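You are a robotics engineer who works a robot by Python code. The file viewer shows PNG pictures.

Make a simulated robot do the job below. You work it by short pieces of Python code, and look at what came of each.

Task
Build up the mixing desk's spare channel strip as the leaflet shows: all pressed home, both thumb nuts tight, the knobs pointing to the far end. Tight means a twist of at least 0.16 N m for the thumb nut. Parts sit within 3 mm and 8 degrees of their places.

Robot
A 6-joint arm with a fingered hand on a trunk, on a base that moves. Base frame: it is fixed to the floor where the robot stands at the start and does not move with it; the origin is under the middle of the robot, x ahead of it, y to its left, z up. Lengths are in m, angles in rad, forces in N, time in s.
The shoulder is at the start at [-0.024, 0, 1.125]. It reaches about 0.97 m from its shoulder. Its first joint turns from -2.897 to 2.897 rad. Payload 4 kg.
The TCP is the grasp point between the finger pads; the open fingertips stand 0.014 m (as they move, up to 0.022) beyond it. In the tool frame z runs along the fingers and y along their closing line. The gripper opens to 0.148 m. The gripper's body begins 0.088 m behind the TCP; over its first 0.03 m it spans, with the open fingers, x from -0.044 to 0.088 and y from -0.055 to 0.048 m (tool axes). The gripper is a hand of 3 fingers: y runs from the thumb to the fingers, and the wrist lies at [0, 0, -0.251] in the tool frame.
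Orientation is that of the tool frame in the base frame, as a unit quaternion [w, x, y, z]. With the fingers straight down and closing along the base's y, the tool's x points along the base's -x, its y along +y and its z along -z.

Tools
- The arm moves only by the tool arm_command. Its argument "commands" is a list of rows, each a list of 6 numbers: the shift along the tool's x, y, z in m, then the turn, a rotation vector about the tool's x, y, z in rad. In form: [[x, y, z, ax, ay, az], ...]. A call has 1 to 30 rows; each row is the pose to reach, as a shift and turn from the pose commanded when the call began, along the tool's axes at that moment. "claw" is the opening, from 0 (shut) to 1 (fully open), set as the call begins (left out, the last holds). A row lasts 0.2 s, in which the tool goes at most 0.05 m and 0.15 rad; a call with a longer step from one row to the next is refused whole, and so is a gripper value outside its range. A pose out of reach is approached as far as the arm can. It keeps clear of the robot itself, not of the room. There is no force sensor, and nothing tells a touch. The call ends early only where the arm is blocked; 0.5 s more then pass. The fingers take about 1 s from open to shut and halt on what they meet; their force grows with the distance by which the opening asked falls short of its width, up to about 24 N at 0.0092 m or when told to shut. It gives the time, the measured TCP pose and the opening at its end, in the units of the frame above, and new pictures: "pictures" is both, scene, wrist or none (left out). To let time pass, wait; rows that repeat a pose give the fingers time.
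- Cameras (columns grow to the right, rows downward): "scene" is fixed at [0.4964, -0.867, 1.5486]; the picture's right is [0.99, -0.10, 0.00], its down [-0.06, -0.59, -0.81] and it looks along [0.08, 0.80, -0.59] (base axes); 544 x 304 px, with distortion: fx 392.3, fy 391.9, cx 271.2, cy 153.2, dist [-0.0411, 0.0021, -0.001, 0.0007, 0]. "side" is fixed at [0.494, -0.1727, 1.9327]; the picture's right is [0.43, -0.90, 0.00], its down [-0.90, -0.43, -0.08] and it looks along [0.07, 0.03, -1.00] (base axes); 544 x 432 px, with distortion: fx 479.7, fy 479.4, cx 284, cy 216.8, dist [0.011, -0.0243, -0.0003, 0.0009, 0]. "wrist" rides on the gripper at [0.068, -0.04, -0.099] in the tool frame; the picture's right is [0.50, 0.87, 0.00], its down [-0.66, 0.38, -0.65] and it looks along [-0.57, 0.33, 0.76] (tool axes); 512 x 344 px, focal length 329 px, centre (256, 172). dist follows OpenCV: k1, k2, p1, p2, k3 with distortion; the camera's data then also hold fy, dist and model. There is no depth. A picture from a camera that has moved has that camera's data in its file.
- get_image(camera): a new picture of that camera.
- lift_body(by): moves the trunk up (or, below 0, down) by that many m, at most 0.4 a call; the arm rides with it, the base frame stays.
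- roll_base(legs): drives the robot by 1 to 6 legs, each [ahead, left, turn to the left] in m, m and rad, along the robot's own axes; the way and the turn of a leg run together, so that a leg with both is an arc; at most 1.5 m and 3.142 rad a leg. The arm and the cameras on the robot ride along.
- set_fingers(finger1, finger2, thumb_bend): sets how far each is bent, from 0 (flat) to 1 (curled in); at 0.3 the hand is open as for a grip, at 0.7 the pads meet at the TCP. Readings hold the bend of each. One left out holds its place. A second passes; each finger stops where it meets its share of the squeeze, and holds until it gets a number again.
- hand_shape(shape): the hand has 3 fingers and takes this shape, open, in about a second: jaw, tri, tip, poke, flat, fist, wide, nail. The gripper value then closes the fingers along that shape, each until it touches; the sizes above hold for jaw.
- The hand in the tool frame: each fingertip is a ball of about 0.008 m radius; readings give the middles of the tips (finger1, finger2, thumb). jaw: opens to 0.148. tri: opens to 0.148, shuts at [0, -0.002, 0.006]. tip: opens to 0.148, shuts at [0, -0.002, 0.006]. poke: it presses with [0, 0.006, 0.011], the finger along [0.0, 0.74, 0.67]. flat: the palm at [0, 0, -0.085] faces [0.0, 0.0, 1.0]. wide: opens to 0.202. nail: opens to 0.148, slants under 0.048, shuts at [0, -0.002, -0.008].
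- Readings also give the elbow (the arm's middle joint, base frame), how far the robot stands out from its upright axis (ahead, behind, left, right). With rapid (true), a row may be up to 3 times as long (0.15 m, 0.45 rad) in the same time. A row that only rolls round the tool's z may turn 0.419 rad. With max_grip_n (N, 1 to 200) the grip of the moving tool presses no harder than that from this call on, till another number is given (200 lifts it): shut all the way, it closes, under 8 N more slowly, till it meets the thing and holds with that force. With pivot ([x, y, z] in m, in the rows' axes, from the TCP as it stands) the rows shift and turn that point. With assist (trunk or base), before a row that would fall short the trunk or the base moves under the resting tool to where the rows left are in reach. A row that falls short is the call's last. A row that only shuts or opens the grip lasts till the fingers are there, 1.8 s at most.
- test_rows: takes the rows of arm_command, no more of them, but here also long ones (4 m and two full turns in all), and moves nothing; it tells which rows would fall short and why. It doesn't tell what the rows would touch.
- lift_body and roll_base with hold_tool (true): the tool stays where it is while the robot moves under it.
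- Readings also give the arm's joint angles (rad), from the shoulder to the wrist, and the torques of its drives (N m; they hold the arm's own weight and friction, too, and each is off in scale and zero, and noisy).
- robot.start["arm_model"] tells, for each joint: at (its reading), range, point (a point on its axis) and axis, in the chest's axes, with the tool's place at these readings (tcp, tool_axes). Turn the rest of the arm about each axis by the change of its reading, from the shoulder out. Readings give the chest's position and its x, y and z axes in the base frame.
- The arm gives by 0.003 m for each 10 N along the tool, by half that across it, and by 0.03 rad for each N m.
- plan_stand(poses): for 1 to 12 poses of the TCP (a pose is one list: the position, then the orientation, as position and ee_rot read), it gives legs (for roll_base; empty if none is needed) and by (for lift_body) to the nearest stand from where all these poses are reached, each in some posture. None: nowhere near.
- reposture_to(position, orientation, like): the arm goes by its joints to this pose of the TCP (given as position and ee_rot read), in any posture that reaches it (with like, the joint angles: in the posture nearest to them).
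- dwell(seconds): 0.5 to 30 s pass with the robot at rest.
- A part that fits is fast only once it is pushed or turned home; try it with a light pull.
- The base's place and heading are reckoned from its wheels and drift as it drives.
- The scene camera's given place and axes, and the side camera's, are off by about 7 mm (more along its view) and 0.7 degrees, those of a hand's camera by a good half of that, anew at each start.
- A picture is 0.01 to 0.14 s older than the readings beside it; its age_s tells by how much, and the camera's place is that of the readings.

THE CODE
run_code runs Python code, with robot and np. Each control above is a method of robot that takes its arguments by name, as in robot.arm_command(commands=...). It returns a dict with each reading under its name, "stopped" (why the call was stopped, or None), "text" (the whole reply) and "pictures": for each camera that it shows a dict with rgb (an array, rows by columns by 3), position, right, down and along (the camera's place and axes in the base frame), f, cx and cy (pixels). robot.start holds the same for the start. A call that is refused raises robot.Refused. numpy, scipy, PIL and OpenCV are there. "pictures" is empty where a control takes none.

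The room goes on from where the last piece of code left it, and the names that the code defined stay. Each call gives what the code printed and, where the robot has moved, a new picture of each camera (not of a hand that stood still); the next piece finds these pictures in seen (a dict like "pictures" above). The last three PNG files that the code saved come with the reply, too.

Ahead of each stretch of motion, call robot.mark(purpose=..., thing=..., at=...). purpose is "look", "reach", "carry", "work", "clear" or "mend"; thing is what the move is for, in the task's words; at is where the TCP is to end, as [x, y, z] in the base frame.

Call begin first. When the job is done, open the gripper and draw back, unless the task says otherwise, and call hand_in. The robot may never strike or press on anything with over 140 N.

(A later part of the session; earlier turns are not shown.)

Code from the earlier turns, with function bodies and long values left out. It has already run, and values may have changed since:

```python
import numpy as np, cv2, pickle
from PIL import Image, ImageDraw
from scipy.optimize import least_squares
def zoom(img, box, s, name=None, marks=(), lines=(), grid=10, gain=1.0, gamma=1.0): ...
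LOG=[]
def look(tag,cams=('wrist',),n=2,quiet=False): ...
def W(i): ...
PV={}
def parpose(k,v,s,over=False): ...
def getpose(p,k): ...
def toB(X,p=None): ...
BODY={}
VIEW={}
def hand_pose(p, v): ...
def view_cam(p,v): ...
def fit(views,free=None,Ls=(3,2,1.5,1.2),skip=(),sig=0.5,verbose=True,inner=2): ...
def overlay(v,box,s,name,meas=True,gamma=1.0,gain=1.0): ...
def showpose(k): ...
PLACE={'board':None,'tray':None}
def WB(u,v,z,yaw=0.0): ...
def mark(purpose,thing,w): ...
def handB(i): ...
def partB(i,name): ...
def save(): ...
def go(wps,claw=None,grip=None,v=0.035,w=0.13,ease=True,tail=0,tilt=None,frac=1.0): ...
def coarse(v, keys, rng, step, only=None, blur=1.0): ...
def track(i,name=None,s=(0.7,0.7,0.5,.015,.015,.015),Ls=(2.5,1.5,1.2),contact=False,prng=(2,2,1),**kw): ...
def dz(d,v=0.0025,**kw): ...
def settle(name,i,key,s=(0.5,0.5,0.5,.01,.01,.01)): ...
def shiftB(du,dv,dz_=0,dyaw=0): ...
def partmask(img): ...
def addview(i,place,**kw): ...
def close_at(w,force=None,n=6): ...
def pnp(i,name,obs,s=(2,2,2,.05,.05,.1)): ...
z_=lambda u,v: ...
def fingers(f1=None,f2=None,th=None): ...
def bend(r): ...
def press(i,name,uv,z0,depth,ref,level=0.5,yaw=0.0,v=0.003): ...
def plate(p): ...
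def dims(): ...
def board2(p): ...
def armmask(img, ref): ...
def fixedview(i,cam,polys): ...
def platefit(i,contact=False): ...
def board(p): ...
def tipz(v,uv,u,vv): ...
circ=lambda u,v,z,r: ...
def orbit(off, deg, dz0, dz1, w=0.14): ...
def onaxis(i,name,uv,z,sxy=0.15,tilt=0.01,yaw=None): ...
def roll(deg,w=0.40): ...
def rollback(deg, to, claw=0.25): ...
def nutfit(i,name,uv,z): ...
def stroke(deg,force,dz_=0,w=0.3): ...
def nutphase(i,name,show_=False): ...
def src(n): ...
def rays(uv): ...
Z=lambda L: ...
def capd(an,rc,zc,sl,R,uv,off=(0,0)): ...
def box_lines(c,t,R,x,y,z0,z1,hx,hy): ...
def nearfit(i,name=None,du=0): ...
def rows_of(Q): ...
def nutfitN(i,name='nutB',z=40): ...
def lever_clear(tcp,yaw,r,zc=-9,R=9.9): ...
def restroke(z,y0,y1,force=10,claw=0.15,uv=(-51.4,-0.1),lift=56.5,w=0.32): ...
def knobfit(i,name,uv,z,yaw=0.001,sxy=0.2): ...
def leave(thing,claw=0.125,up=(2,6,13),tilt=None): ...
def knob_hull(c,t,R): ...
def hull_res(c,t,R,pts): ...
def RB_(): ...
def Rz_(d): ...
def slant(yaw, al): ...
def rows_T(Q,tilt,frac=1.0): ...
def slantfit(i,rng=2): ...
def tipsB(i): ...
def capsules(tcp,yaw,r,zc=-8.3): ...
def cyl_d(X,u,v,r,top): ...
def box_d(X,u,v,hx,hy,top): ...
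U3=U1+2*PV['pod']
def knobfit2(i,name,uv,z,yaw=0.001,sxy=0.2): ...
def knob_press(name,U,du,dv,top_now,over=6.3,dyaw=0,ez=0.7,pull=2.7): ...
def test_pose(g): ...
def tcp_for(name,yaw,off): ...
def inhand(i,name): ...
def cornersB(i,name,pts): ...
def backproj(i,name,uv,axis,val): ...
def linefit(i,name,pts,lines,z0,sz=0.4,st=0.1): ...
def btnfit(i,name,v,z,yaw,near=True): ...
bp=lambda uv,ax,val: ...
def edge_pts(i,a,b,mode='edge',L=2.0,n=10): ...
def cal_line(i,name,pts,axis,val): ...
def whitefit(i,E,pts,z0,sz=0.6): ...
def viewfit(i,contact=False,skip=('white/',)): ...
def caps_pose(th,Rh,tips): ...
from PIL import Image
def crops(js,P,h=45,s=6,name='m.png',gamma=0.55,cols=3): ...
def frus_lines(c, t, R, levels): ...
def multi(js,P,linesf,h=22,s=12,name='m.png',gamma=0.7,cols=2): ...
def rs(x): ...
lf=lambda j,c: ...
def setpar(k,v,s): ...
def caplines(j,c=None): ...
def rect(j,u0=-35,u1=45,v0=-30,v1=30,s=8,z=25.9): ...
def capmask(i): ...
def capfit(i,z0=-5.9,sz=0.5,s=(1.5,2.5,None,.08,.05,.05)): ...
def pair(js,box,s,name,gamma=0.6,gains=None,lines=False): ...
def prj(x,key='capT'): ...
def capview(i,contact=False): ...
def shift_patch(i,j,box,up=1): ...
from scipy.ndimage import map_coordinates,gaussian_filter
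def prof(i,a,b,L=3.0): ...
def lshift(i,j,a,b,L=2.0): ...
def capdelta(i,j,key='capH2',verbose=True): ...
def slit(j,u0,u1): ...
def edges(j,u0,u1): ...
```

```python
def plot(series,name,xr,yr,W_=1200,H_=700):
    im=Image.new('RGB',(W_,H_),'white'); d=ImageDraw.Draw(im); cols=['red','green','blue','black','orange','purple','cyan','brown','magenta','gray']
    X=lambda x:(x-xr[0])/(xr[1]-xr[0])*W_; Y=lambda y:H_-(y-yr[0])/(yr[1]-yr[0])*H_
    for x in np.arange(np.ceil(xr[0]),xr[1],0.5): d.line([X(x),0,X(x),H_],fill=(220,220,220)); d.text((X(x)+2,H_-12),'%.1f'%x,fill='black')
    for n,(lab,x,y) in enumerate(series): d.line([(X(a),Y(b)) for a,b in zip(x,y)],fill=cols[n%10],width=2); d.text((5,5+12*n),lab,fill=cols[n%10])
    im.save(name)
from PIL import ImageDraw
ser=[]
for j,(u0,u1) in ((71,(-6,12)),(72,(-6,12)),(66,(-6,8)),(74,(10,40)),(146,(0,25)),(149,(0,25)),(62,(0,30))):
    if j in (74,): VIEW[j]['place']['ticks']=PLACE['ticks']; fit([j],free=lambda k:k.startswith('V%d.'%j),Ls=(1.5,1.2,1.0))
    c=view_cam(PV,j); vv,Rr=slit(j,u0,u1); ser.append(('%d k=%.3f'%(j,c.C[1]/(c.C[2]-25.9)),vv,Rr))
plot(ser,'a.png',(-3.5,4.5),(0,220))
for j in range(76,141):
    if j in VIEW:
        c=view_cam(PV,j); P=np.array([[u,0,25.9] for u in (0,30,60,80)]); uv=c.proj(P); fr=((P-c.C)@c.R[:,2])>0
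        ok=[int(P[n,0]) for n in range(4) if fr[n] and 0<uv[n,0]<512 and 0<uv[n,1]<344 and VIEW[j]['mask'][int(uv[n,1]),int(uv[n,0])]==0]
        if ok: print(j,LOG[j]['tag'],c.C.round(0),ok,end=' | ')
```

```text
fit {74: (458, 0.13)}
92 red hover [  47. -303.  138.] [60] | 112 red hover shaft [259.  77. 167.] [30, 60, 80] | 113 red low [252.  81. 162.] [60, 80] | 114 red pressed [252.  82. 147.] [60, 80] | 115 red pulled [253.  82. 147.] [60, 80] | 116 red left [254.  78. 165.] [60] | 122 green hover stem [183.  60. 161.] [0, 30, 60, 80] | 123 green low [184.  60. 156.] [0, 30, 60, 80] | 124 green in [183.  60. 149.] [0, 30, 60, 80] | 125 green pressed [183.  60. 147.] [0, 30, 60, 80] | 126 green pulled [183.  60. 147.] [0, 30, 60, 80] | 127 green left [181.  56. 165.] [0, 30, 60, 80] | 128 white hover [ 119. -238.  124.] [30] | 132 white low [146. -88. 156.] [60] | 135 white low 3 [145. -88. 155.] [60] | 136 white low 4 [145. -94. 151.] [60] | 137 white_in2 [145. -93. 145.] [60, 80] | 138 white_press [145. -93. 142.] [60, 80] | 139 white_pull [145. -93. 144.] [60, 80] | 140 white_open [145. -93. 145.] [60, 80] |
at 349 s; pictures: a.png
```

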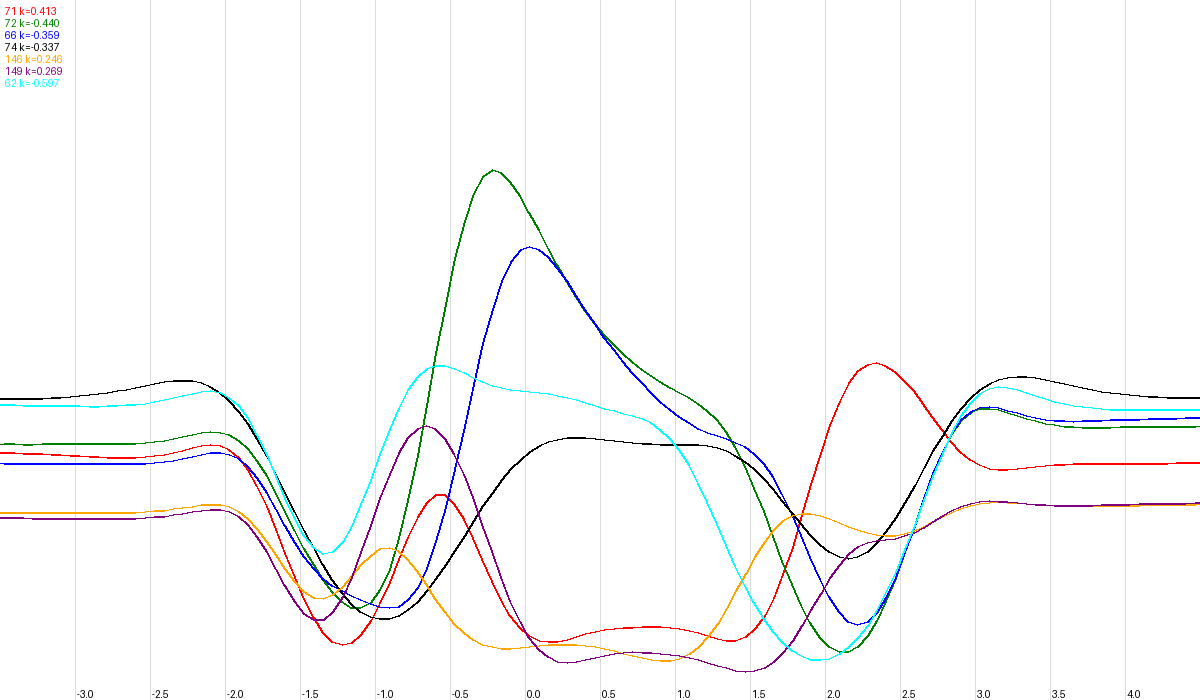

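```python
for j in (13,14,15,16): print(j,LOG[j]['tag'],toB(LOG[j]['cmd'][0]).round(2),handB(j)[0],partB(j,'can'),LOG[j]['read']['width'],LOG[j]['read']['joint torques'])
for j in (21,22,23,24): print(j,LOG[j]['tag'],toB(LOG[j]['cmd'][0]).round(2),handB(j)[0],partB(j,'orange'),LOG[j]['read']['width'],LOG[j]['read']['joint torques'])
for j in (5,10,11,12,16,17,18,24,25,26): print(j,LOG[j]['tag'],LOG[j]['read']['width'],LOG[j]['read']['fingertips'],list(LOG[j]['pics']))
print(PLACE['can'],PLACE['orange']); showpose(PLACE['can'][0]); showpose(PLACE['orange'][0]); print(BODY['can'](PV),BODY['orange'](PV))
for nm in ('can','orange'):
    P=getpose(PV,PLACE[nm][0])[:3]
    print(nm,end=': ')
    for j in range(17,153):
        if j in VIEW:
            c=view_cam(PV,j); Q=P if j<32 else P*[1,1,0]+[0,0,3]; uv=c.proj(Q)
            if (Q-c.C)@c.R[:,2]>0 and 0<uv[0]<512 and 0<uv[1]<344 and VIEW[j]['mask'][int(uv[1]),int(uv[0])]==0: print(j,uv.round(0),c.C.round(0),end=' | ')
    print()
```

```text
13 can hover [299.54   0.26  32.88] [299.45   0.2   33.7 ] (array([297.72,  -0.8 ,  35.21]), array([ 2.14, -2.  ,  1.97])) 0.0235 [-0.13, -23.99, 0.09, -6.36, 0.08, -0.04, -0.02]
14 can low [302.21   1.01  26.5 ] [303.     1.11  27.15] (array([301.36,   0.21,  28.56]), array([ 0.25, -0.15,  0.56])) 0.0238 [-0.5, -23.98, -0.01, -6.72, -0.08, 0.04, 0.06]
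15 can pressed [301.28   0.76  12.85] [302.22   0.77  18.72] (array([300.51,   0.14,  21.3 ]), array([-0.16, -0.08, -0.07])) 0.0238 [0.83, -16.53, 0.26, -2.71, -0.25, 0.02, 0.02]
16 can pulled [301.28   0.76  21.05] [302.03   0.93  19.48] (array([300.9 ,   0.49,  21.39]), array([-0.2 ,  0.05, -0.05])) 0.0238 [0.64, -24.93, 0.2, -5.83, -0.42, 0.86, 0.01]
21 orange hover [261.46  12.11  33.97] [261.72  11.61  34.33] (array([260.15,  -0.47,  36.16]), array([ 0.85, -0.74,  1.59])) 0.0239 [-0.91, -21.42, 0.14, -5.82, 0.02, -0.02, 0.06]
22 orange low [262.33  12.61  26.62] [262.93  12.83  26.57] (array([260.9 ,   0.8 ,  28.72]), array([ 0.  , -0.17, -0.28])) 0.0239 [-0.03, -22.91, 0.32, -5.78, 0.01, -0.04, -0.01]
23 orange pressed [262.02  11.85  13.01] [262.6   12.42  18.78] (array([261.1 ,   0.82,  21.75]), array([-0.64, -1.67, -0.41])) 0.024 [1.73, -17.2, 0.22, -3.2, -0.47, -0.11, 0.01]
24 orange pulled [262.02  11.85  21.01] [262.76  12.31  18.49] (array([260.95,   0.27,  20.65]), array([-0.3 , -0.33, -0.29])) 0.024 [-0.34, -25.04, 0.13, -6.17, 0.09, 0.43, 0.03]
5 fader gripped 0.0213 [[0.0119, 0.0086, 0.0061], [-0.0171, 0.0097, 0.0061], [0.0004, -0.0233, 0.0061]] ['wrist']
10 fader pulled 0.0202 [[0.0033, 0.0082, 0.0027], [-0.0074, 0.0082, 0.0016], [0.0006, -0.0197, 0.0051]] ['wrist']
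11 at can 0.042 [[0.0252, 0.0146, 0.006], [-0.0254, 0.0132, 0.006], [-0.0007, -0.029, 0.0063]] ['wrist']
12 can gripped 0.0286 [[0.0204, 0.0108, 0.0059], [-0.0202, 0.0115, 0.0059], [0.0002, -0.0218, 0.0063]] ['wrist']
16 can pulled 0.0238 [[0.0165, 0.0114, 0.0054], [-0.0141, 0.0083, 0.0052], [0.0001, -0.0194, 0.0049]] ['wrist']
17 at orange 0.0419 [[0.024, 0.0146, 0.0062], [-0.0256, 0.0134, 0.0063], [0.0003, -0.029, 0.0053]] ['wrist']
18 orange gripped 0.0278 [[0.015, 0.0095, 0.0037], [-0.0102, 0.007, 0.0025], [-0.0001, -0.0204, 0.0053]] ['wrist']
24 orange pulled 0.024 [[0.0044, 0.0041, 0.0045], [-0.0044, 0.0042, 0.0047], [0.0003, -0.0305, 0.0054]] ['wrist']
25 over plate 0.0899 [[0.046, 0.0265, 0.0055], [-0.0457, 0.027, 0.0063], [-0.0001, -0.0534, 0.0065]] ['wrist', 'scene']
26 at plate 0.0899 [[0.046, 0.0265, 0.0055], [-0.0457, 0.027, 0.0063], [-0.0001, -0.0534, 0.0065]] ['wrist']
('canIn', 'B') ('orangeIn', 'B')
canIn [300.56   0.11  21.52] [ 0.01  0.   -0.32] sd [0.24 0.05 0.19] [0.05 0.05 0.34]
orangeIn [260.87   0.15  20.67] [ 0.    0.   -0.32] sd [0.5 0.5 0.5] [0.06 0.06 0.57]
[('body', 'Ctsb', 0, 0, np.float64(-21.318182227734475), np.float64(-1.4964225283051031), np.float64(13.947757186536403), np.float64(13.947757186536403)), ('top', 'Ct', 0, 0, np.float64(-1.4964225283051031), 0, np.float64(12.4513346582313), np.float64(12.4513346582313)), ('dot', 'P', np.float64(8.036685721552223), 0, 0, 0, 2.2, 2.2)] [('body', 'Btvb', 0, 0, np.float64(-21.260892111983864), 0, np.float64(12.609099118658596), np.float64(11.817095700045964)), ('dot', 'P', np.float64(8.25476385964686), 0, 0, 0, 2.3, 2.3)]
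can: 21 [200. 190.] [192. -33. 136.] | 22 [198. 202.] [193. -28. 130.] | 23 [196. 214.] [193. -28. 122.] | 24 [196. 215.] [194. -28. 122.] | 29 [151. 285.] [ 76. -41. 148.] | 30 [146. 298.] [ 76. -40. 137.] | 31 [142. 309.] [ 76. -40. 129.] | 37 [317.  44.] [277. -58. 160.] | 38 [319.  48.] [277. -58. 153.] | 40 [320.  48.] [279. -57. 148.] | 42 [322.  46.] [280. -56. 147.] | 44 [322.  47.] [280. -57. 146.] | 46 [320.  47.] [279. -56. 147.] | 48 [319.  48.] [279. -55. 147.] | 50 [319.  48.] [279. -56. 146.] | 51 [310. 156.] [406. -48. 146.] | 52 [310. 158.] [406. -48. 146.] | 53 [293.  32.] [262. -31. 148.] | 54 [206.  50.] [274.  50. 146.] | 55 [206.  37.] [274.  52. 163.] | 79 [202. 250.] [ 73. -28. 167.] | 80 [203. 255.] [ 73. -29. 161.] | 81 [202. 267.] [ 74. -29. 149.] | 82 [201. 269.] [ 74. -29. 147.] | 83 [201. 269.] [ 74. -29. 148.] | 84 [204. 253.] [ 74. -29. 162.] | 87 [219. 224.] [108. -26. 166.] | 88 [208. 228.] [109. -34. 163.] | 89 [207. 243.] [110. -35. 149.] | 90 [207. 241.] [110. -35. 151.] | 91 [207. 223.] [110. -32. 165.] | 94 [201. 206.] [111. -33. 179.] | 96 [233. 279.] [133.  99. 140.] | 97 [232. 279.] [133.  98. 138.] | 102 [209. 224.] [109. -32. 166.] | 103 [202. 228.] [109. -35. 162.] | 104 [201. 244.] [107. -34. 147.] | 105 [202. 239.] [107. -34. 152.] | 106 [224. 239.] [106. -20. 153.] | 107 [220. 226.] [108. -24. 164.] | 108 [225. 244.] [107. -21. 148.] | 109 [225. 244.] [107. -21. 149.] | 110 [206. 222.] [110. -32. 166.] | 112 [410.  22.] [259.  77. 167.] | 113 [421.  29.] [252.  81. 162.] | 114 [433.  42.] [252.  82. 147.] | 115 [433.  42.] [253.  82. 147.] | 116 [413.  21.] [254.  78. 165.] | 
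orange: 21 [240. 130.] [192. -33. 136.] | 22 [237. 138.] [193. -28. 130.] | 23 [237. 150.] [193. -28. 122.] | 24 [237. 150.] [194. -28. 122.] | 29 [171. 256.] [ 76. -41. 148.] | 30 [166. 270.] [ 76. -40. 137.] | 31 [163. 281.] [ 76. -40. 129.] | 39 [332. 202.] [415. -46. 151.] | 41 [338. 198.] [407. -51. 148.] | 43 [345. 197.] [407. -49. 147.] | 47 [340. 199.] [408. -51. 148.] | 49 [340. 200.] [406. -51. 147.] | 51 [345. 196.] [406. -48. 146.] | 52 [346. 197.] [406. -48. 146.] | 79 [214. 219.] [ 73. -28. 167.] | 80 [214. 224.] [ 73. -29. 161.] | 81 [213. 237.] [ 74. -29. 149.] | 82 [213. 239.] [ 74. -29. 147.] | 83 [213. 239.] [ 74. -29. 148.] | 84 [215. 222.] [ 74. -29. 162.] | 87 [231. 187.] [108. -26. 166.] | 88 [224. 192.] [109. -34. 163.] | 89 [224. 207.] [110. -35. 149.] | 90 [224. 205.] [110. -35. 151.] | 91 [222. 187.] [110. -32. 165.] | 94 [217. 171.] [111. -33. 179.] | 102 [223. 188.] [109. -32. 166.] | 103 [218. 192.] [109. -35. 162.] | 104 [218. 209.] [107. -34. 147.] | 105 [218. 203.] [107. -34. 152.] | 106 [234. 202.] [106. -20. 153.] | 107 [232. 189.] [108. -24. 164.] | 108 [235. 207.] [107. -21. 148.] | 109 [235. 207.] [107. -21. 149.] | 110 [221. 186.] [110. -32. 166.] | 112 [330.  61.] [259.  77. 167.] | 113 [339.  65.] [252.  81. 162.] | 114 [344.  80.] [252.  82. 147.] | 115 [344.  79.] [253.  82. 147.] | 116 [332.  57.] [254.  78. 165.] |
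at 349 s; pictures: none, as the robot has not moved
```

```python
ims=[zoom(W(j),(0,0,512,344),1,grid=100) for j in (25,26,27,28,29,30)]
M=Image.new('RGB',(512*3,344*2))
for k,im in enumerate(ims): M.paste(im,((k%3)*512,(k//3)*344))
M.save('a.png')
P=np.array([260.9,-11.8,1.]); out=[]
for j in range(25,153):
    if j in VIEW:
        c=view_cam(PV,j)
        for sg in (-1,1):
            Q=np.array([260.9,sg*11.8,0.]); uv=c.proj(Q); d=c.C-Q
            if -d@c.R[:,2]>0 and 0<uv[0]<512 and 0<uv[1]<344 and sg*d[1]>0:
                z_at=d[2]*(26.9-11.8)/abs(d[1])
                if z_at<22: out.append((j,LOG[j]['tag'],sg,uv.round(0),round(z_at,1),round(np.linalg.norm(d)),int(VIEW[j]['mask'][int(uv[1]),int(uv[0])])))
for o in out: print(o)
print([j for j in range(len(LOG)) if len(LOG[j]['pics'])>1])
```

```text
(99, 'blue over tray', -1, array([364., 344.]), np.float64(6.2), 426, 0)
[0, 1, 2, 3, 6, 13, 21, 25, 28, 29, 30, 31, 33, 37, 39, 93, 94, 95, 96, 97, 98, 99, 100]
at 349 s; pictures: a.png
```

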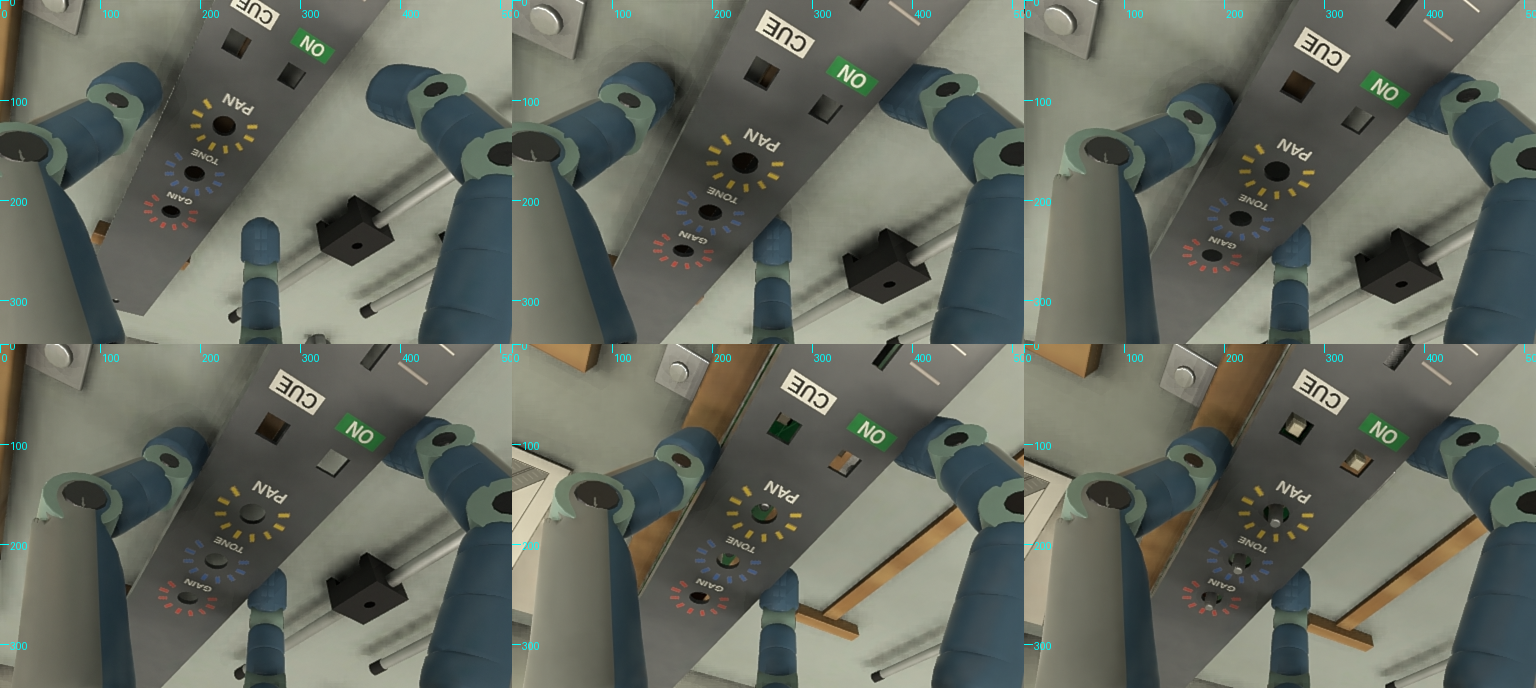

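```python
print([k for k in VIEW if not isinstance(k,int)], {k:VIEW[k]['kind'] for k in VIEW if not isinstance(k,int)})
for j in (13,21,25,28,29,30,31): print(j,list(LOG[j]['pics']))
ims=[zoom(LOG[j]['pics']['scene']['rgb'],(300,118,350,158),12,grid=5,gamma=0.85) for j in (21,25,28,29) if 'scene' in LOG[j]['pics']]
w_,h_=ims[0].size; M=Image.new('RGB',(w_*2,h_*2))
for k,im in enumerate(ims): M.paste(im,((k%2)*w_,(k//2)*h_))
M.save('a.png')
```

```text
['side', 'scene', 'side29', 'scene29', 'side30', 'scene30', 'side31', 'scene31', 'side33', 'scene33'] {'side': 'side', 'scene': 'scene', 'side29': 'side', 'scene29': 'scene', 'side30': 'side', 'scene30': 'scene', 'side31': 'side', 'scene31': 'scene', 'side33': 'side', 'scene33': 'scene'}
13 ['wrist', 'scene', 'side']
21 ['wrist', 'side']
25 ['wrist', 'scene']
28 ['wrist', 'scene']
29 ['wrist', 'scene', 'side']
30 ['wrist', 'scene', 'side']
31 ['wrist', 'scene', 'side']
at 349 s; pictures: a.png
```

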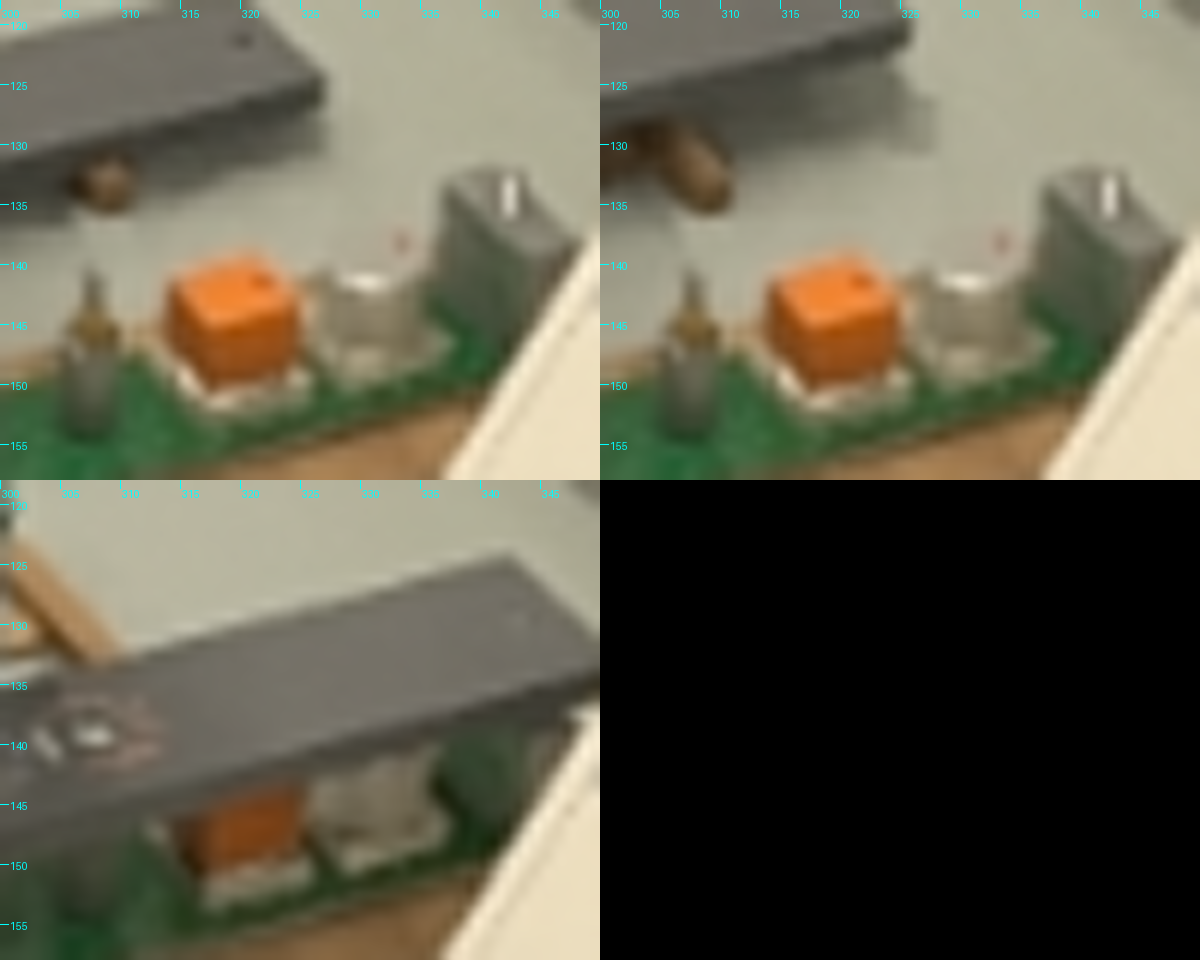

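```python
cs=view_cam(PV,'scene29')
def centroid(img,uv,f,r=2.2):
    img=np.asarray(img,float); x0,y0=int(uv[0])-4,int(uv[1])-4; P=f(img[y0:y0+9,x0:x0+9]); X,Y=np.meshgrid(np.arange(x0,x0+9)+.5,np.arange(y0,y0+9)+.5)
    m=np.hypot(X-uv[0],Y-uv[1])<r+0.8
    g=lambda p:(p[2]*np.exp(-((X-p[0])**2/(2*p[4]**2)+(Y-p[1])**2/(2*p[5]**2)))+p[3]+p[6]*(X-uv[0])+p[7]*(Y-uv[1])-P)[m]
    so=least_squares(g,[uv[0],uv[1],30,np.median(P),.8,.7,0,0]); return so.x[:2],so.x[2:6].round(2)
Po=np.array([260.9+8.25,0.15,21.3]); Pc=np.array([300.56+8.04,0.11,21.5])
print('pred',cs.proj(Po),cs.proj(Pc),'dz',cs.proj(Po+[0,0,1])-cs.proj(Po),'dv',cs.proj(Po+[0,1,0])-cs.proj(Po),'du',cs.proj(Po+[1,0,0])-cs.proj(Po))
for j in (25,28):
    im=LOG[j]['pics']['scene']['rgb']
    a,pa=centroid(im,(321.7,141.2),lambda A:-A[...,0],r=1.4); b,pb=centroid(im,(333.4,138.1),lambda A:-A[...,1],r=1.6)
    print(j,a.round(2),pa,b.round(2),pb,'res orange',(a-cs.proj(Po)).round(2),'res can',(b-cs.proj(Pc)).round(2))
def boxl(c,x,y,z0,z1,hx,hy): return box_lines(c,np.zeros(3),np.eye(3),x,y,z0,z1,hx,hy)
im=(np.asarray(LOG[25]['pics']['scene']['rgb'],float)+np.asarray(LOG[28]['pics']['scene']['rgb'],float))/2
ls=boxl(cs,260.9,0.15,0,21.3,12.6,11.8)+boxl(cs,340.37,0,0,23.27,7.68,20.71)+[[cs.proj(np.array([U3,0,18.6])),cs.proj(np.array([U3,0,38.9]))]]
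zoom(im.astype(np.uint8),(300,126,352,160),24,'a.png',lines=ls,marks=[cs.proj(Po),cs.proj(Pc)],grid=5,gamma=0.85)
ls=boxl(cs,30.4,-0.36,0,21.3,62.6,8.84)+boxl(cs,-50.82,0,0,23.27,7.68,20.71)+boxl(cs,116.85,-12.95,0,21.19,6.71,6.71)+boxl(cs,-16.5,-0.4,21.3,36.3,3.8,1.2)
zoom(LOG[13]['pics']['scene']['rgb'],(208,145,288,190),16,'b.png',lines=ls,grid=5,gamma=0.85)
zoom(LOG[13]['pics']['scene']['rgb'],(208,145,288,190),16,'c.png',grid=5,gamma=0.85)
```

```text
pred [322.0214 141.524 ] [333.4758 138.3772] dz [ 0.0216 -0.2748] dv [-0.1653 -0.174 ] du [ 0.2932 -0.0794]
25 [322.  141.5] [  25.23 -218.23    0.68   -0.2 ] [333.45 138.03] [ 132.27 -156.8     0.54    0.26] res orange [-0.02 -0.02] res can [-0.03 -0.34]
28 [321.99 141.5 ] [  25.92 -217.78    0.68    0.2 ] [333.43 138.09] [  41.67 -156.24    0.56    0.45] res orange [-0.03 -0.03] res can [-0.05 -0.29]
at 349 s; pictures: a.png, b.png, c.png
```

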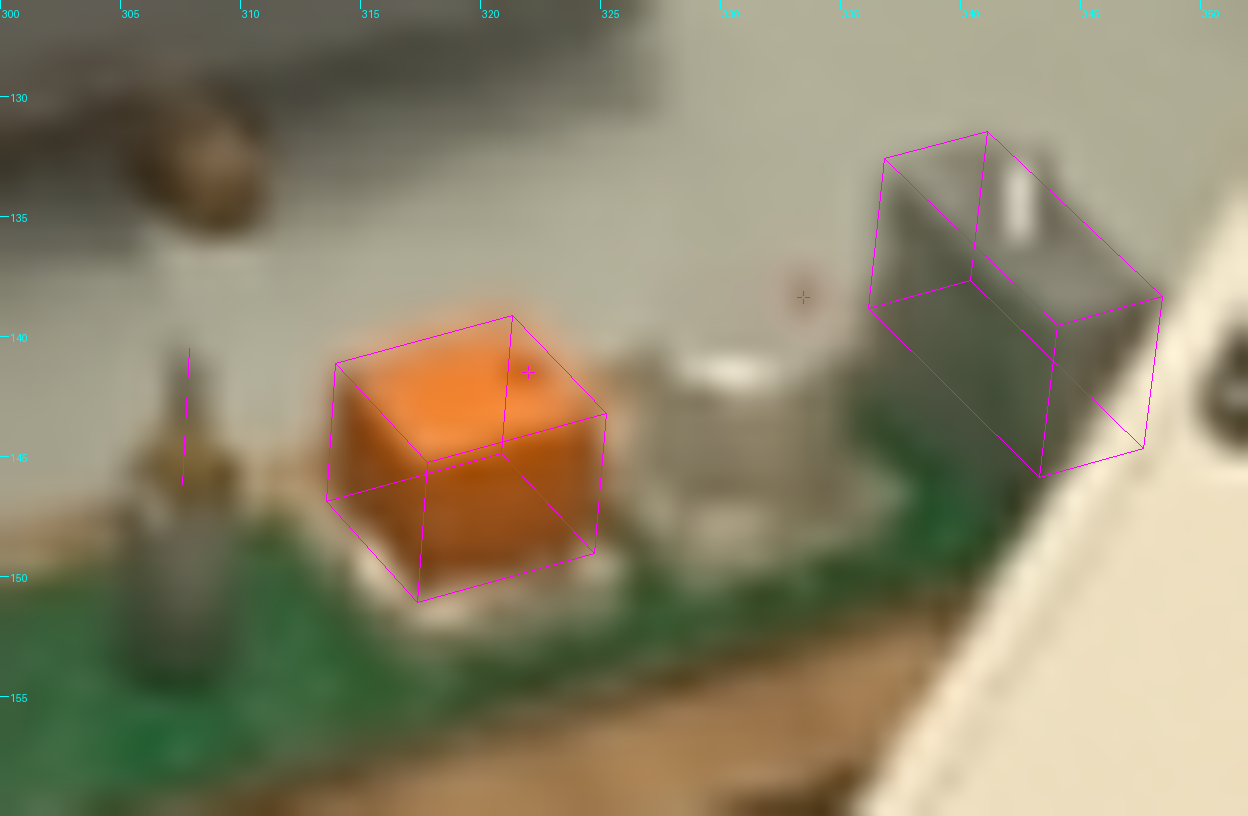

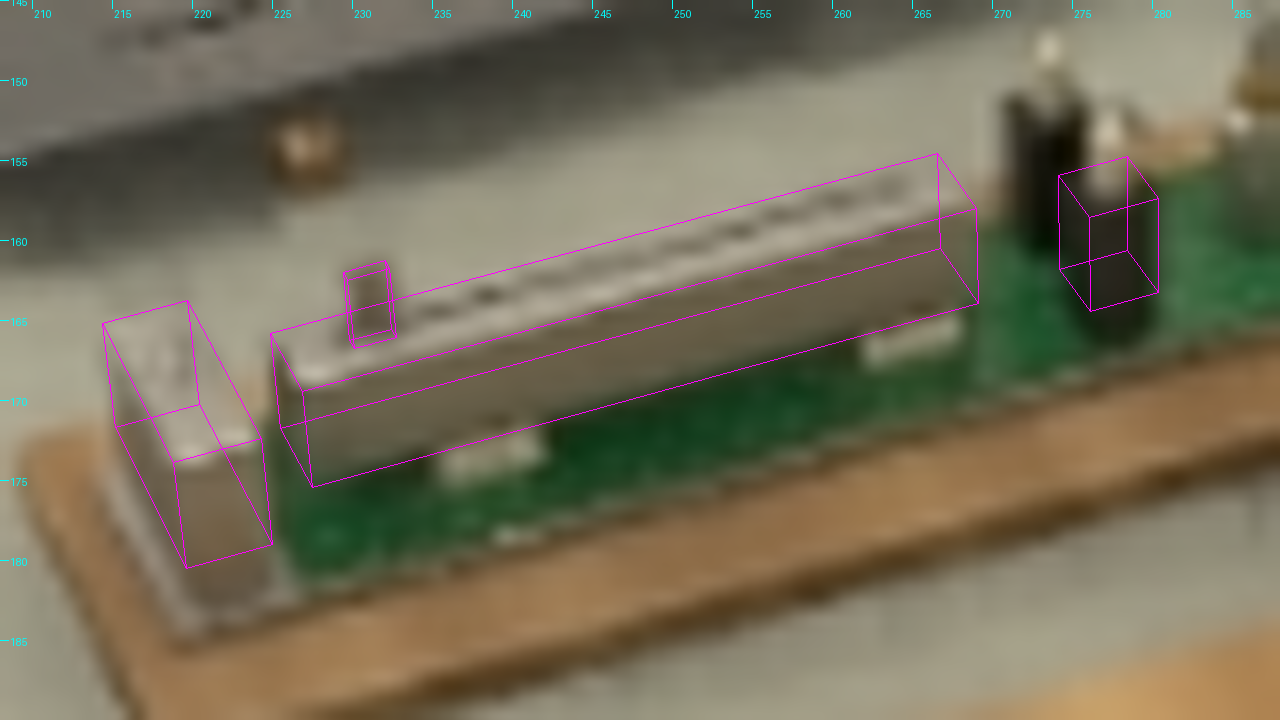

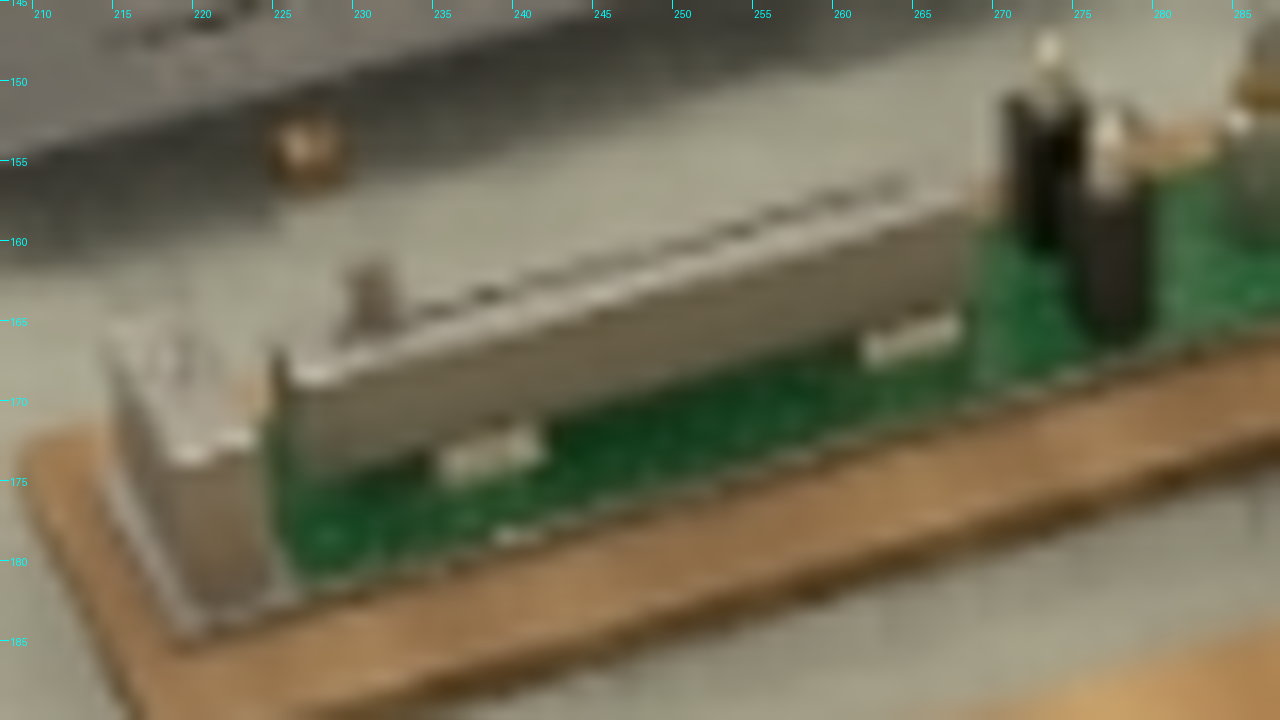

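```python
def sprof(img,A,B,f,L=4):
    a,b=cs.proj(np.array(A,float)),cs.proj(np.array(B,float)); T=(b-a)/np.linalg.norm(b-a); N=np.array([-T[1],T[0]])
    ts=np.arange(-L,L+.01,0.05); P=(a+(b-a)*np.linspace(0,1,60)[:,None])[:,None]+ts[None,:,None]*N
    return ts,map_coordinates(f(np.asarray(img,float)),[P[...,1]-0.5,P[...,0]-0.5],order=3).mean(0)
def epos(ts,pr,sg,lo=-1.5,hi=1.5):
    g=sg*np.gradient(pr); m=(ts>lo)&(ts<hi); w=np.maximum(g[m]-0.5*g[m].max(),0); return float(ts[m]@w/w.sum())
now=np.mean([robot.get_image(camera='scene')['pictures']['scene']['rgb'] for _ in range(3)],0)
imgs={j:LOG[j]['pics']['scene']['rgb'] for j in range(len(LOG)) if 'scene' in LOG[j]['pics'] and j>=13}; imgs['now']=now
ser=[]
for j,im in imgs.items():
    R_=lambda A:A[...,0]; L_=lambda A:A.mean(2)
    t1,p1=sprof(im,(16,-9.2,0),(62,-9.2,0),R_); t2,p2=sprof(im,(0,-9.2,21.3),(80,-9.2,21.3),L_); t3,p3=sprof(im,(0,-44.6,-17.06),(100,-44.6,-17.06),R_)
    t4,p4=sprof(im,(251,-11.65,21.3),(271,-11.65,21.3),lambda A:A[...,1]); t5,p5=sprof(im,(-56,-20.7,23.27),(-45,-20.7,23.27),L_); t6,p6=sprof(im,(251,-11.65,0),(271,-11.65,0),lambda A:A[...,2])
    print(j,'fader bottom %.2f top %.2f | board %.2f | orange top %.2f bottom %.2f| post top %.2f'%(epos(t1,p1,-1),epos(t2,p2,-1),epos(t3,p3,-1),epos(t4,p4,-1),epos(t6,p6,1),epos(t5,p5,-1)))
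    if j in (13,25,28,29,30,31,37,93,'now'): ser.append((str(j),t1,p1))
plot(ser,'a.png',(-4,4),(0,140))
print(cs.proj(np.array([30,-9.2,1.]))-cs.proj(np.array([30,-9.2,0.])))
```

```text
13 fader bottom -0.33 top -0.27 | board 0.30 | orange top -1.43 bottom -0.80| post top 0.31
25 fader bottom -0.33 top -0.24 | board 0.27 | orange top 0.05 bottom -0.26| post top 0.30
28 fader bottom -0.34 top -0.24 | board 0.28 | orange top 0.04 bottom -0.26| post top 0.29
29 fader bottom -0.25 top -1.41 | board 0.42 | orange top 0.20 bottom -0.08| post top -1.11
30 fader bottom 0.34 top 0.93 | board 0.47 | orange top 0.14 bottom -0.18| post top -1.10
31 fader bottom -0.19 top 1.01 | board 0.50 | orange top 1.40 bottom 0.03| post top 0.56
33 fader bottom -0.26 top -0.05 | board 0.51 | orange top 1.41 bottom 0.12| post top 0.55
37 fader bottom -0.21 top 1.00 | board 0.49 | orange top 1.41 bottom 0.04| post top 0.54
39 fader bottom -0.18 top 1.47 | board 0.47 | orange top 1.40 bottom 0.03| post top 0.56
93 fader bottom -0.16 top 1.07 | board 0.46 | orange top 1.41 bottom 0.14| post top 0.57
94 fader bottom -0.18 top 0.88 | board 0.48 | orange top 1.39 bottom 0.06| post top 0.60
95 fader bottom -0.18 top 0.90 | board 0.40 | orange top 1.41 bottom 0.05| post top 0.57
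96 fader bottom -0.19 top 1.38 | board 0.40 | orange top 1.41 bottom 0.06| post top 0.54
97 fader bottom -0.19 top 0.62 | board 0.41 | orange top 1.40 bottom 0.04| post top 0.54
98 fader bottom -0.20 top 0.85 | board 0.41 | orange top 1.41 bottom 0.04| post top 0.50
99 fader bottom -0.11 top 0.40 | board 0.23 | orange top 1.40 bottom 0.12| post top 0.58
100 fader bottom -0.12 top 1.46 | board 0.32 | orange top 1.41 bottom 0.12| post top 0.54
now fader bottom -0.17 top -0.18 | board 0.55 | orange top 1.40 bottom 0.06| post top 0.59
[-0.0168 -0.2767]
at 349 s; pictures: a.png
```

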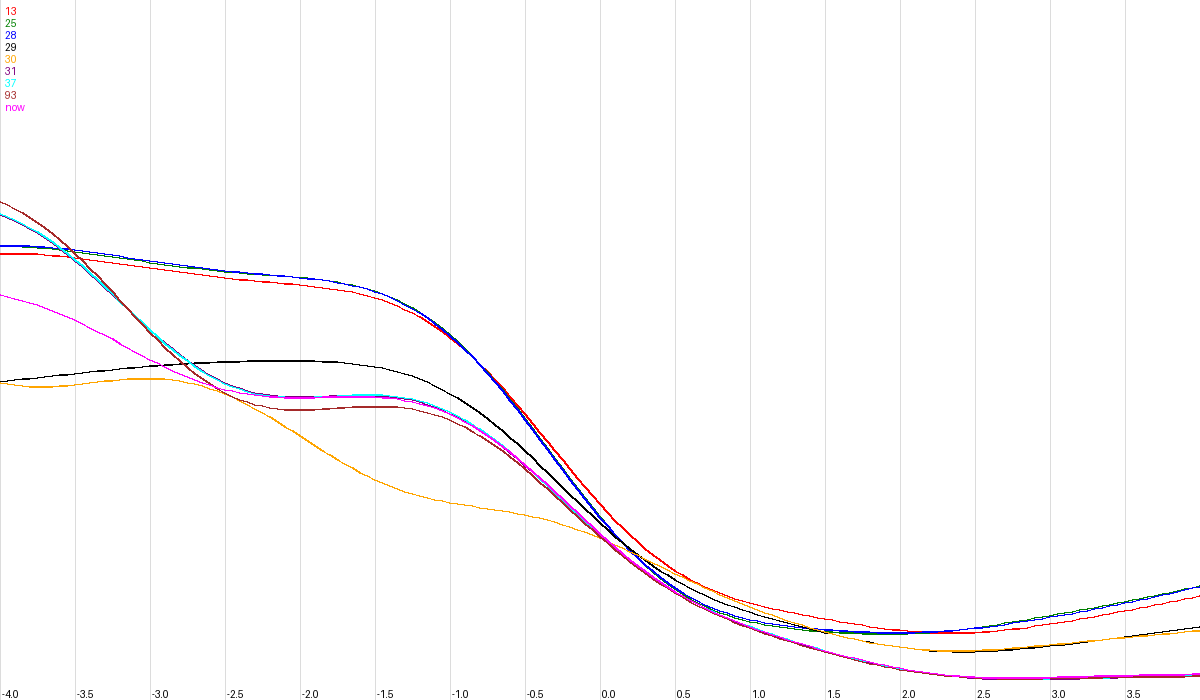

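```python
im=(np.asarray(LOG[25]['pics']['scene']['rgb'],float)+np.asarray(LOG[28]['pics']['scene']['rgb'],float))/2
Y_=im@[0.299,0.587,0.114]
np.set_printoptions(linewidth=200)
print('orange luma\n',Y_[138:146,318:326].round(0)); print('can luma\n',Y_[135:142,330:337].round(0))
# refit the fader, can and orange block in their pressing pictures with the part held on its axis
for nm,js,ax in (('fader',(8,9,10),(30.4,-0.36)),('can',(15,16),(300.5,0.1)),('orange',(23,24),(260.7,0.1))):
    for j in js:
        pl=dict(VIEW[j]['place']); addview(j,pl,cmdw=0,sp=1.2); k='%s_rf%d'%(nm,j)
        parpose(k,[ax[0],ax[1],21.5,0,0,0],(0.25,0.25,2,0.004,0.004,0.01),True); VIEW[j]['place'][nm]=(k,'B')
        coarse(j,['V%d.%d'%(j,q) for q in range(3)],(2,2,3),(.3,.3,.4),only=('board',)); coarse(j,[k+'.2'],(2.5,),(.2,),only=nm)
        fit([j],free=lambda n:n.startswith(('V%d.'%j,k)),Ls=(2,1.5,1.2,1.0)); print(toB(LOG[j]['cmd'][0]).round(2),handB(j)[0]); showpose(k)
overlay(10,(120,0,420,320),3,'a.png',gamma=0.8); overlay(24,(120,60,340,300),4,'b.png',gamma=0.8)
```

```text
orange luma
 [[160. 161. 159. 159. 163. 164. 164. 165.]
 [163. 161. 153. 154. 165. 164. 165. 167.]
 [146. 147. 146. 144. 156. 167. 164. 164.]
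 [143. 144. 141. 116. 125. 154. 146. 127.]
 [144. 145. 146. 145. 144. 147. 138. 131.]
 [146. 147. 148. 148. 141. 128. 114. 151.]
 [148. 139. 123. 105.  95.  90.  89. 142.]
 [ 98.  86.  87.  85.  83.  83.  83. 115.]]
can luma
 [[160. 162. 162. 162. 163. 163. 133.]
 [161. 161. 161. 163. 164. 162. 133.]
 [158. 158. 155. 144. 157. 158. 119.]
 [158. 157. 154. 132. 152. 144. 101.]
 [157. 155. 156. 153. 158. 139.  94.]
 [161. 158. 157. 159. 145. 119.  89.]
 [218. 198. 166. 141. 113.  85.  74.]]
fit {8: (705, 0.13)}
[39.23  5.27 13.6 ] [40.12  6.16 16.94]
fader_rf8 [30.29  0.08 21.55] [-0.12  0.11 -0.04] sd [0.11 0.07 0.18] [0.11 0.16 0.05]
fit {9: (707, 0.13)}
[39.23  5.27  9.6 ] [40.12  6.1  16.32]
fader_rf9 [30.28  0.08 21.52] [-0.14  0.1  -0.04] sd [0.11 0.07 0.18] [0.11 0.15 0.05]
fit {10: (703, 0.14)}
[39.23  5.27 18.6 ] [39.86  5.61 17.27]
fader_rf10 [30.31  0.07 21.56] [-0.09  0.05 -0.04] sd [0.11 0.07 0.18] [0.11 0.15 0.05]
fit {15: (497, 0.09)}
[301.28   0.76  12.85] [302.22   0.76  18.72]
can_rf15 [300.5    0.11  21.39] [-0.02 -0.    0.  ] sd [0.08 0.12 0.22] [0.18 0.2  0.57]
fit {16: (498, 0.08)}
[301.28   0.76  21.05] [301.94   0.89  19.65]
can_rf16 [300.49   0.1   21.4 ] [-0.03  0.02  0.  ] sd [0.08 0.13 0.23] [0.19 0.2  0.57]
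fit {23: (695, 0.17)}
[262.02  11.85  13.01] [262.58  12.22  19.  ]
orange_rf23 [260.79   0.38  21.69] [-0.11 -0.45 -0.09] sd [0.12 0.06 0.2 ] [0.19 0.17 0.19]
fit {24: (663, 0.15)}
[262.02  11.85  21.01] [262.76  12.3   18.49]
orange_rf24 [260.75   0.11  20.95] [-0.02  0.01 -0.02] sd [0.15 0.07 0.24] [0.2  0.19 0.21]
at 349 s; pictures: a.png, b.png
```

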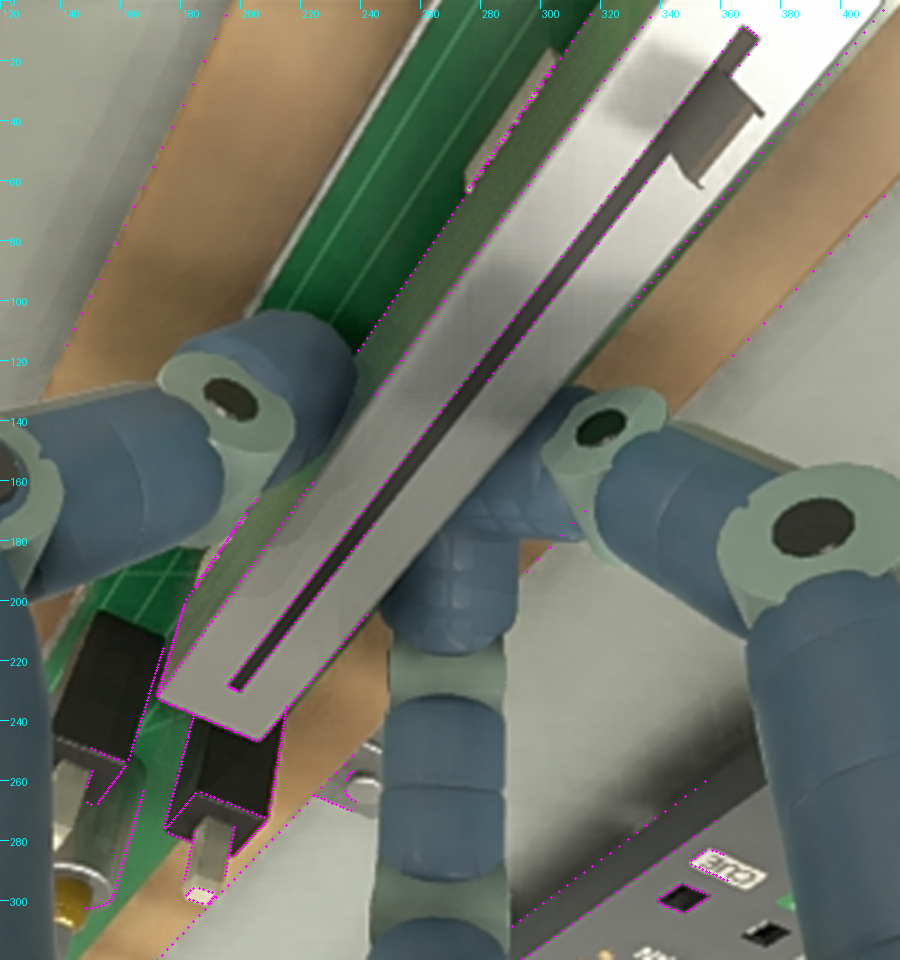

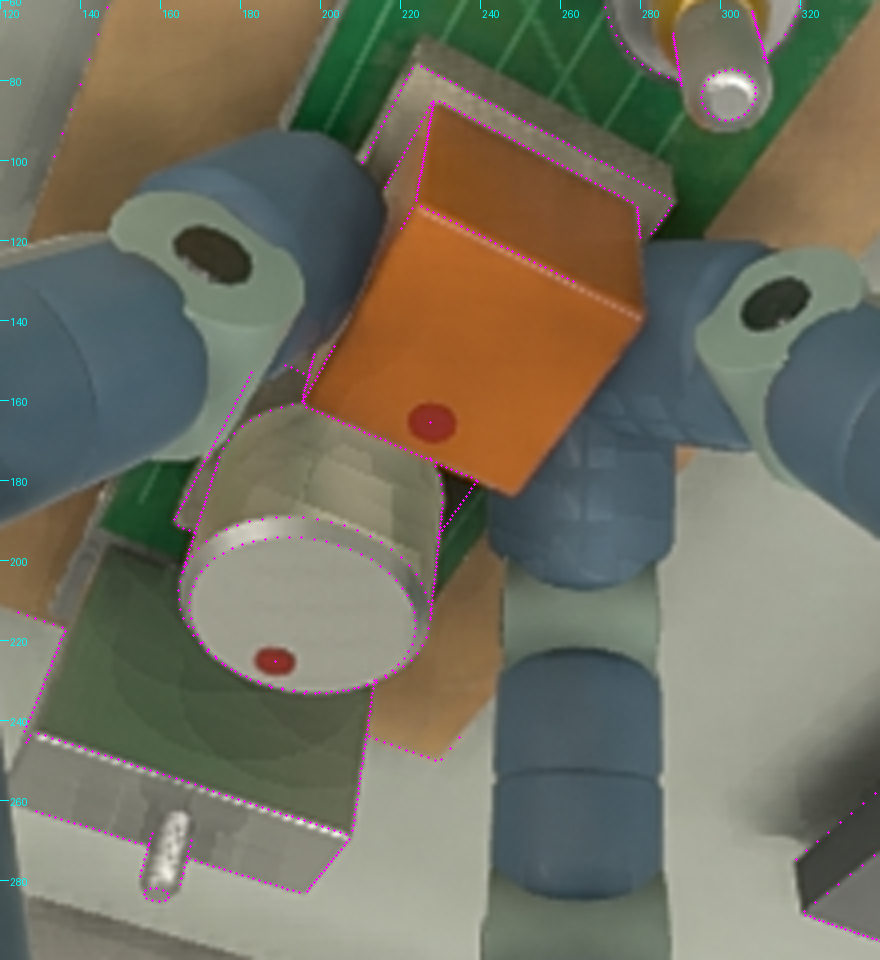

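```python
g=WB(-18.2,-13.0,41.0,-180.7)
mark('mend','fader cap',g)
go([g],v=0.002,ease=False)
i=look('cap pressed 3'); capview(i,True); capdelta(149,i,key='cap_149',verbose=False)
print([np.round(edges(i,u0,u0+8),2) for u0 in (-2,14,30)])
pair([150,i],(200,86,278,176),9,'b.png',gains=[1.4,1.4],lines=True)
th,Rh=hand_pose(PV,i)
for r_ in (6,9.2,11,13): print(r_,[round(cyl_d(X,-50.82,0,11.2,37.4),1) for X in capsules(th+[0,0,1],-180.4,(r_,r_,34))])
```

```text
#153 cap pressed 3 cmd [ 0.475  -0.0127  0.8858] -163.59 | pic-cmd mm [-1.49  0.19  2.84] rot deg [ 0.03 -0.32  0.33] | read-pic [ 1.53 -0.17  1.53]
   w 0.0154 [0.71, 0.71, 0.6] [[0.0053, 0.0025, 0.0058], [-0.0056, 0.0024, 0.0064], [0.0001, -0.0248, 0.0056]] q [0.045, 0.255, 0.0, 2.445, 0.024, 0.305, 1.216] tq [0.24, -8.35, 0.18, -2.06, 0.05, -0.3, 0.02] chest [0.1261, -0.0003, 1.1303]
fit {153: (448, 0.28)}
(array([-18.2, -13. ,  41. ]), -180.7) (array([-16.58, -10.77,  44.56]), array([ -0.06,  -0.11, 179.72])) [0.03, 0.03, 0.06]
top (array([-17.51,  -0.46,  38.91]), array([-0.23, -0.01,  0.18])) bottom [-17.51  -0.52  24.53]
cap_153 [  1.23 -10.22  -4.69] [  1.59   0.27 180.36] sd [0 0 0] [0. 0. 0.]
top (array([-17.75,  -0.55,  39.86]), array([-1.65, -0.37,  0.08])) bottom [-17.66  -0.96  25.49]
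[array([ 2.14, -0.04]), array([ 2.03, -0.15]), array([ 1.89, -0.29])]
6 [np.float64(23.2), np.float64(7.6), np.float64(22.0)]
9.2 [np.float64(26.4), np.float64(6.7), np.float64(22.0)]
11 [np.float64(28.1), np.float64(6.3), np.float64(22.0)]
13 [np.float64(30.1), np.float64(5.9), np.float64(22.0)]
at 350 s; pictures: scene, wrist, side, b.png
```

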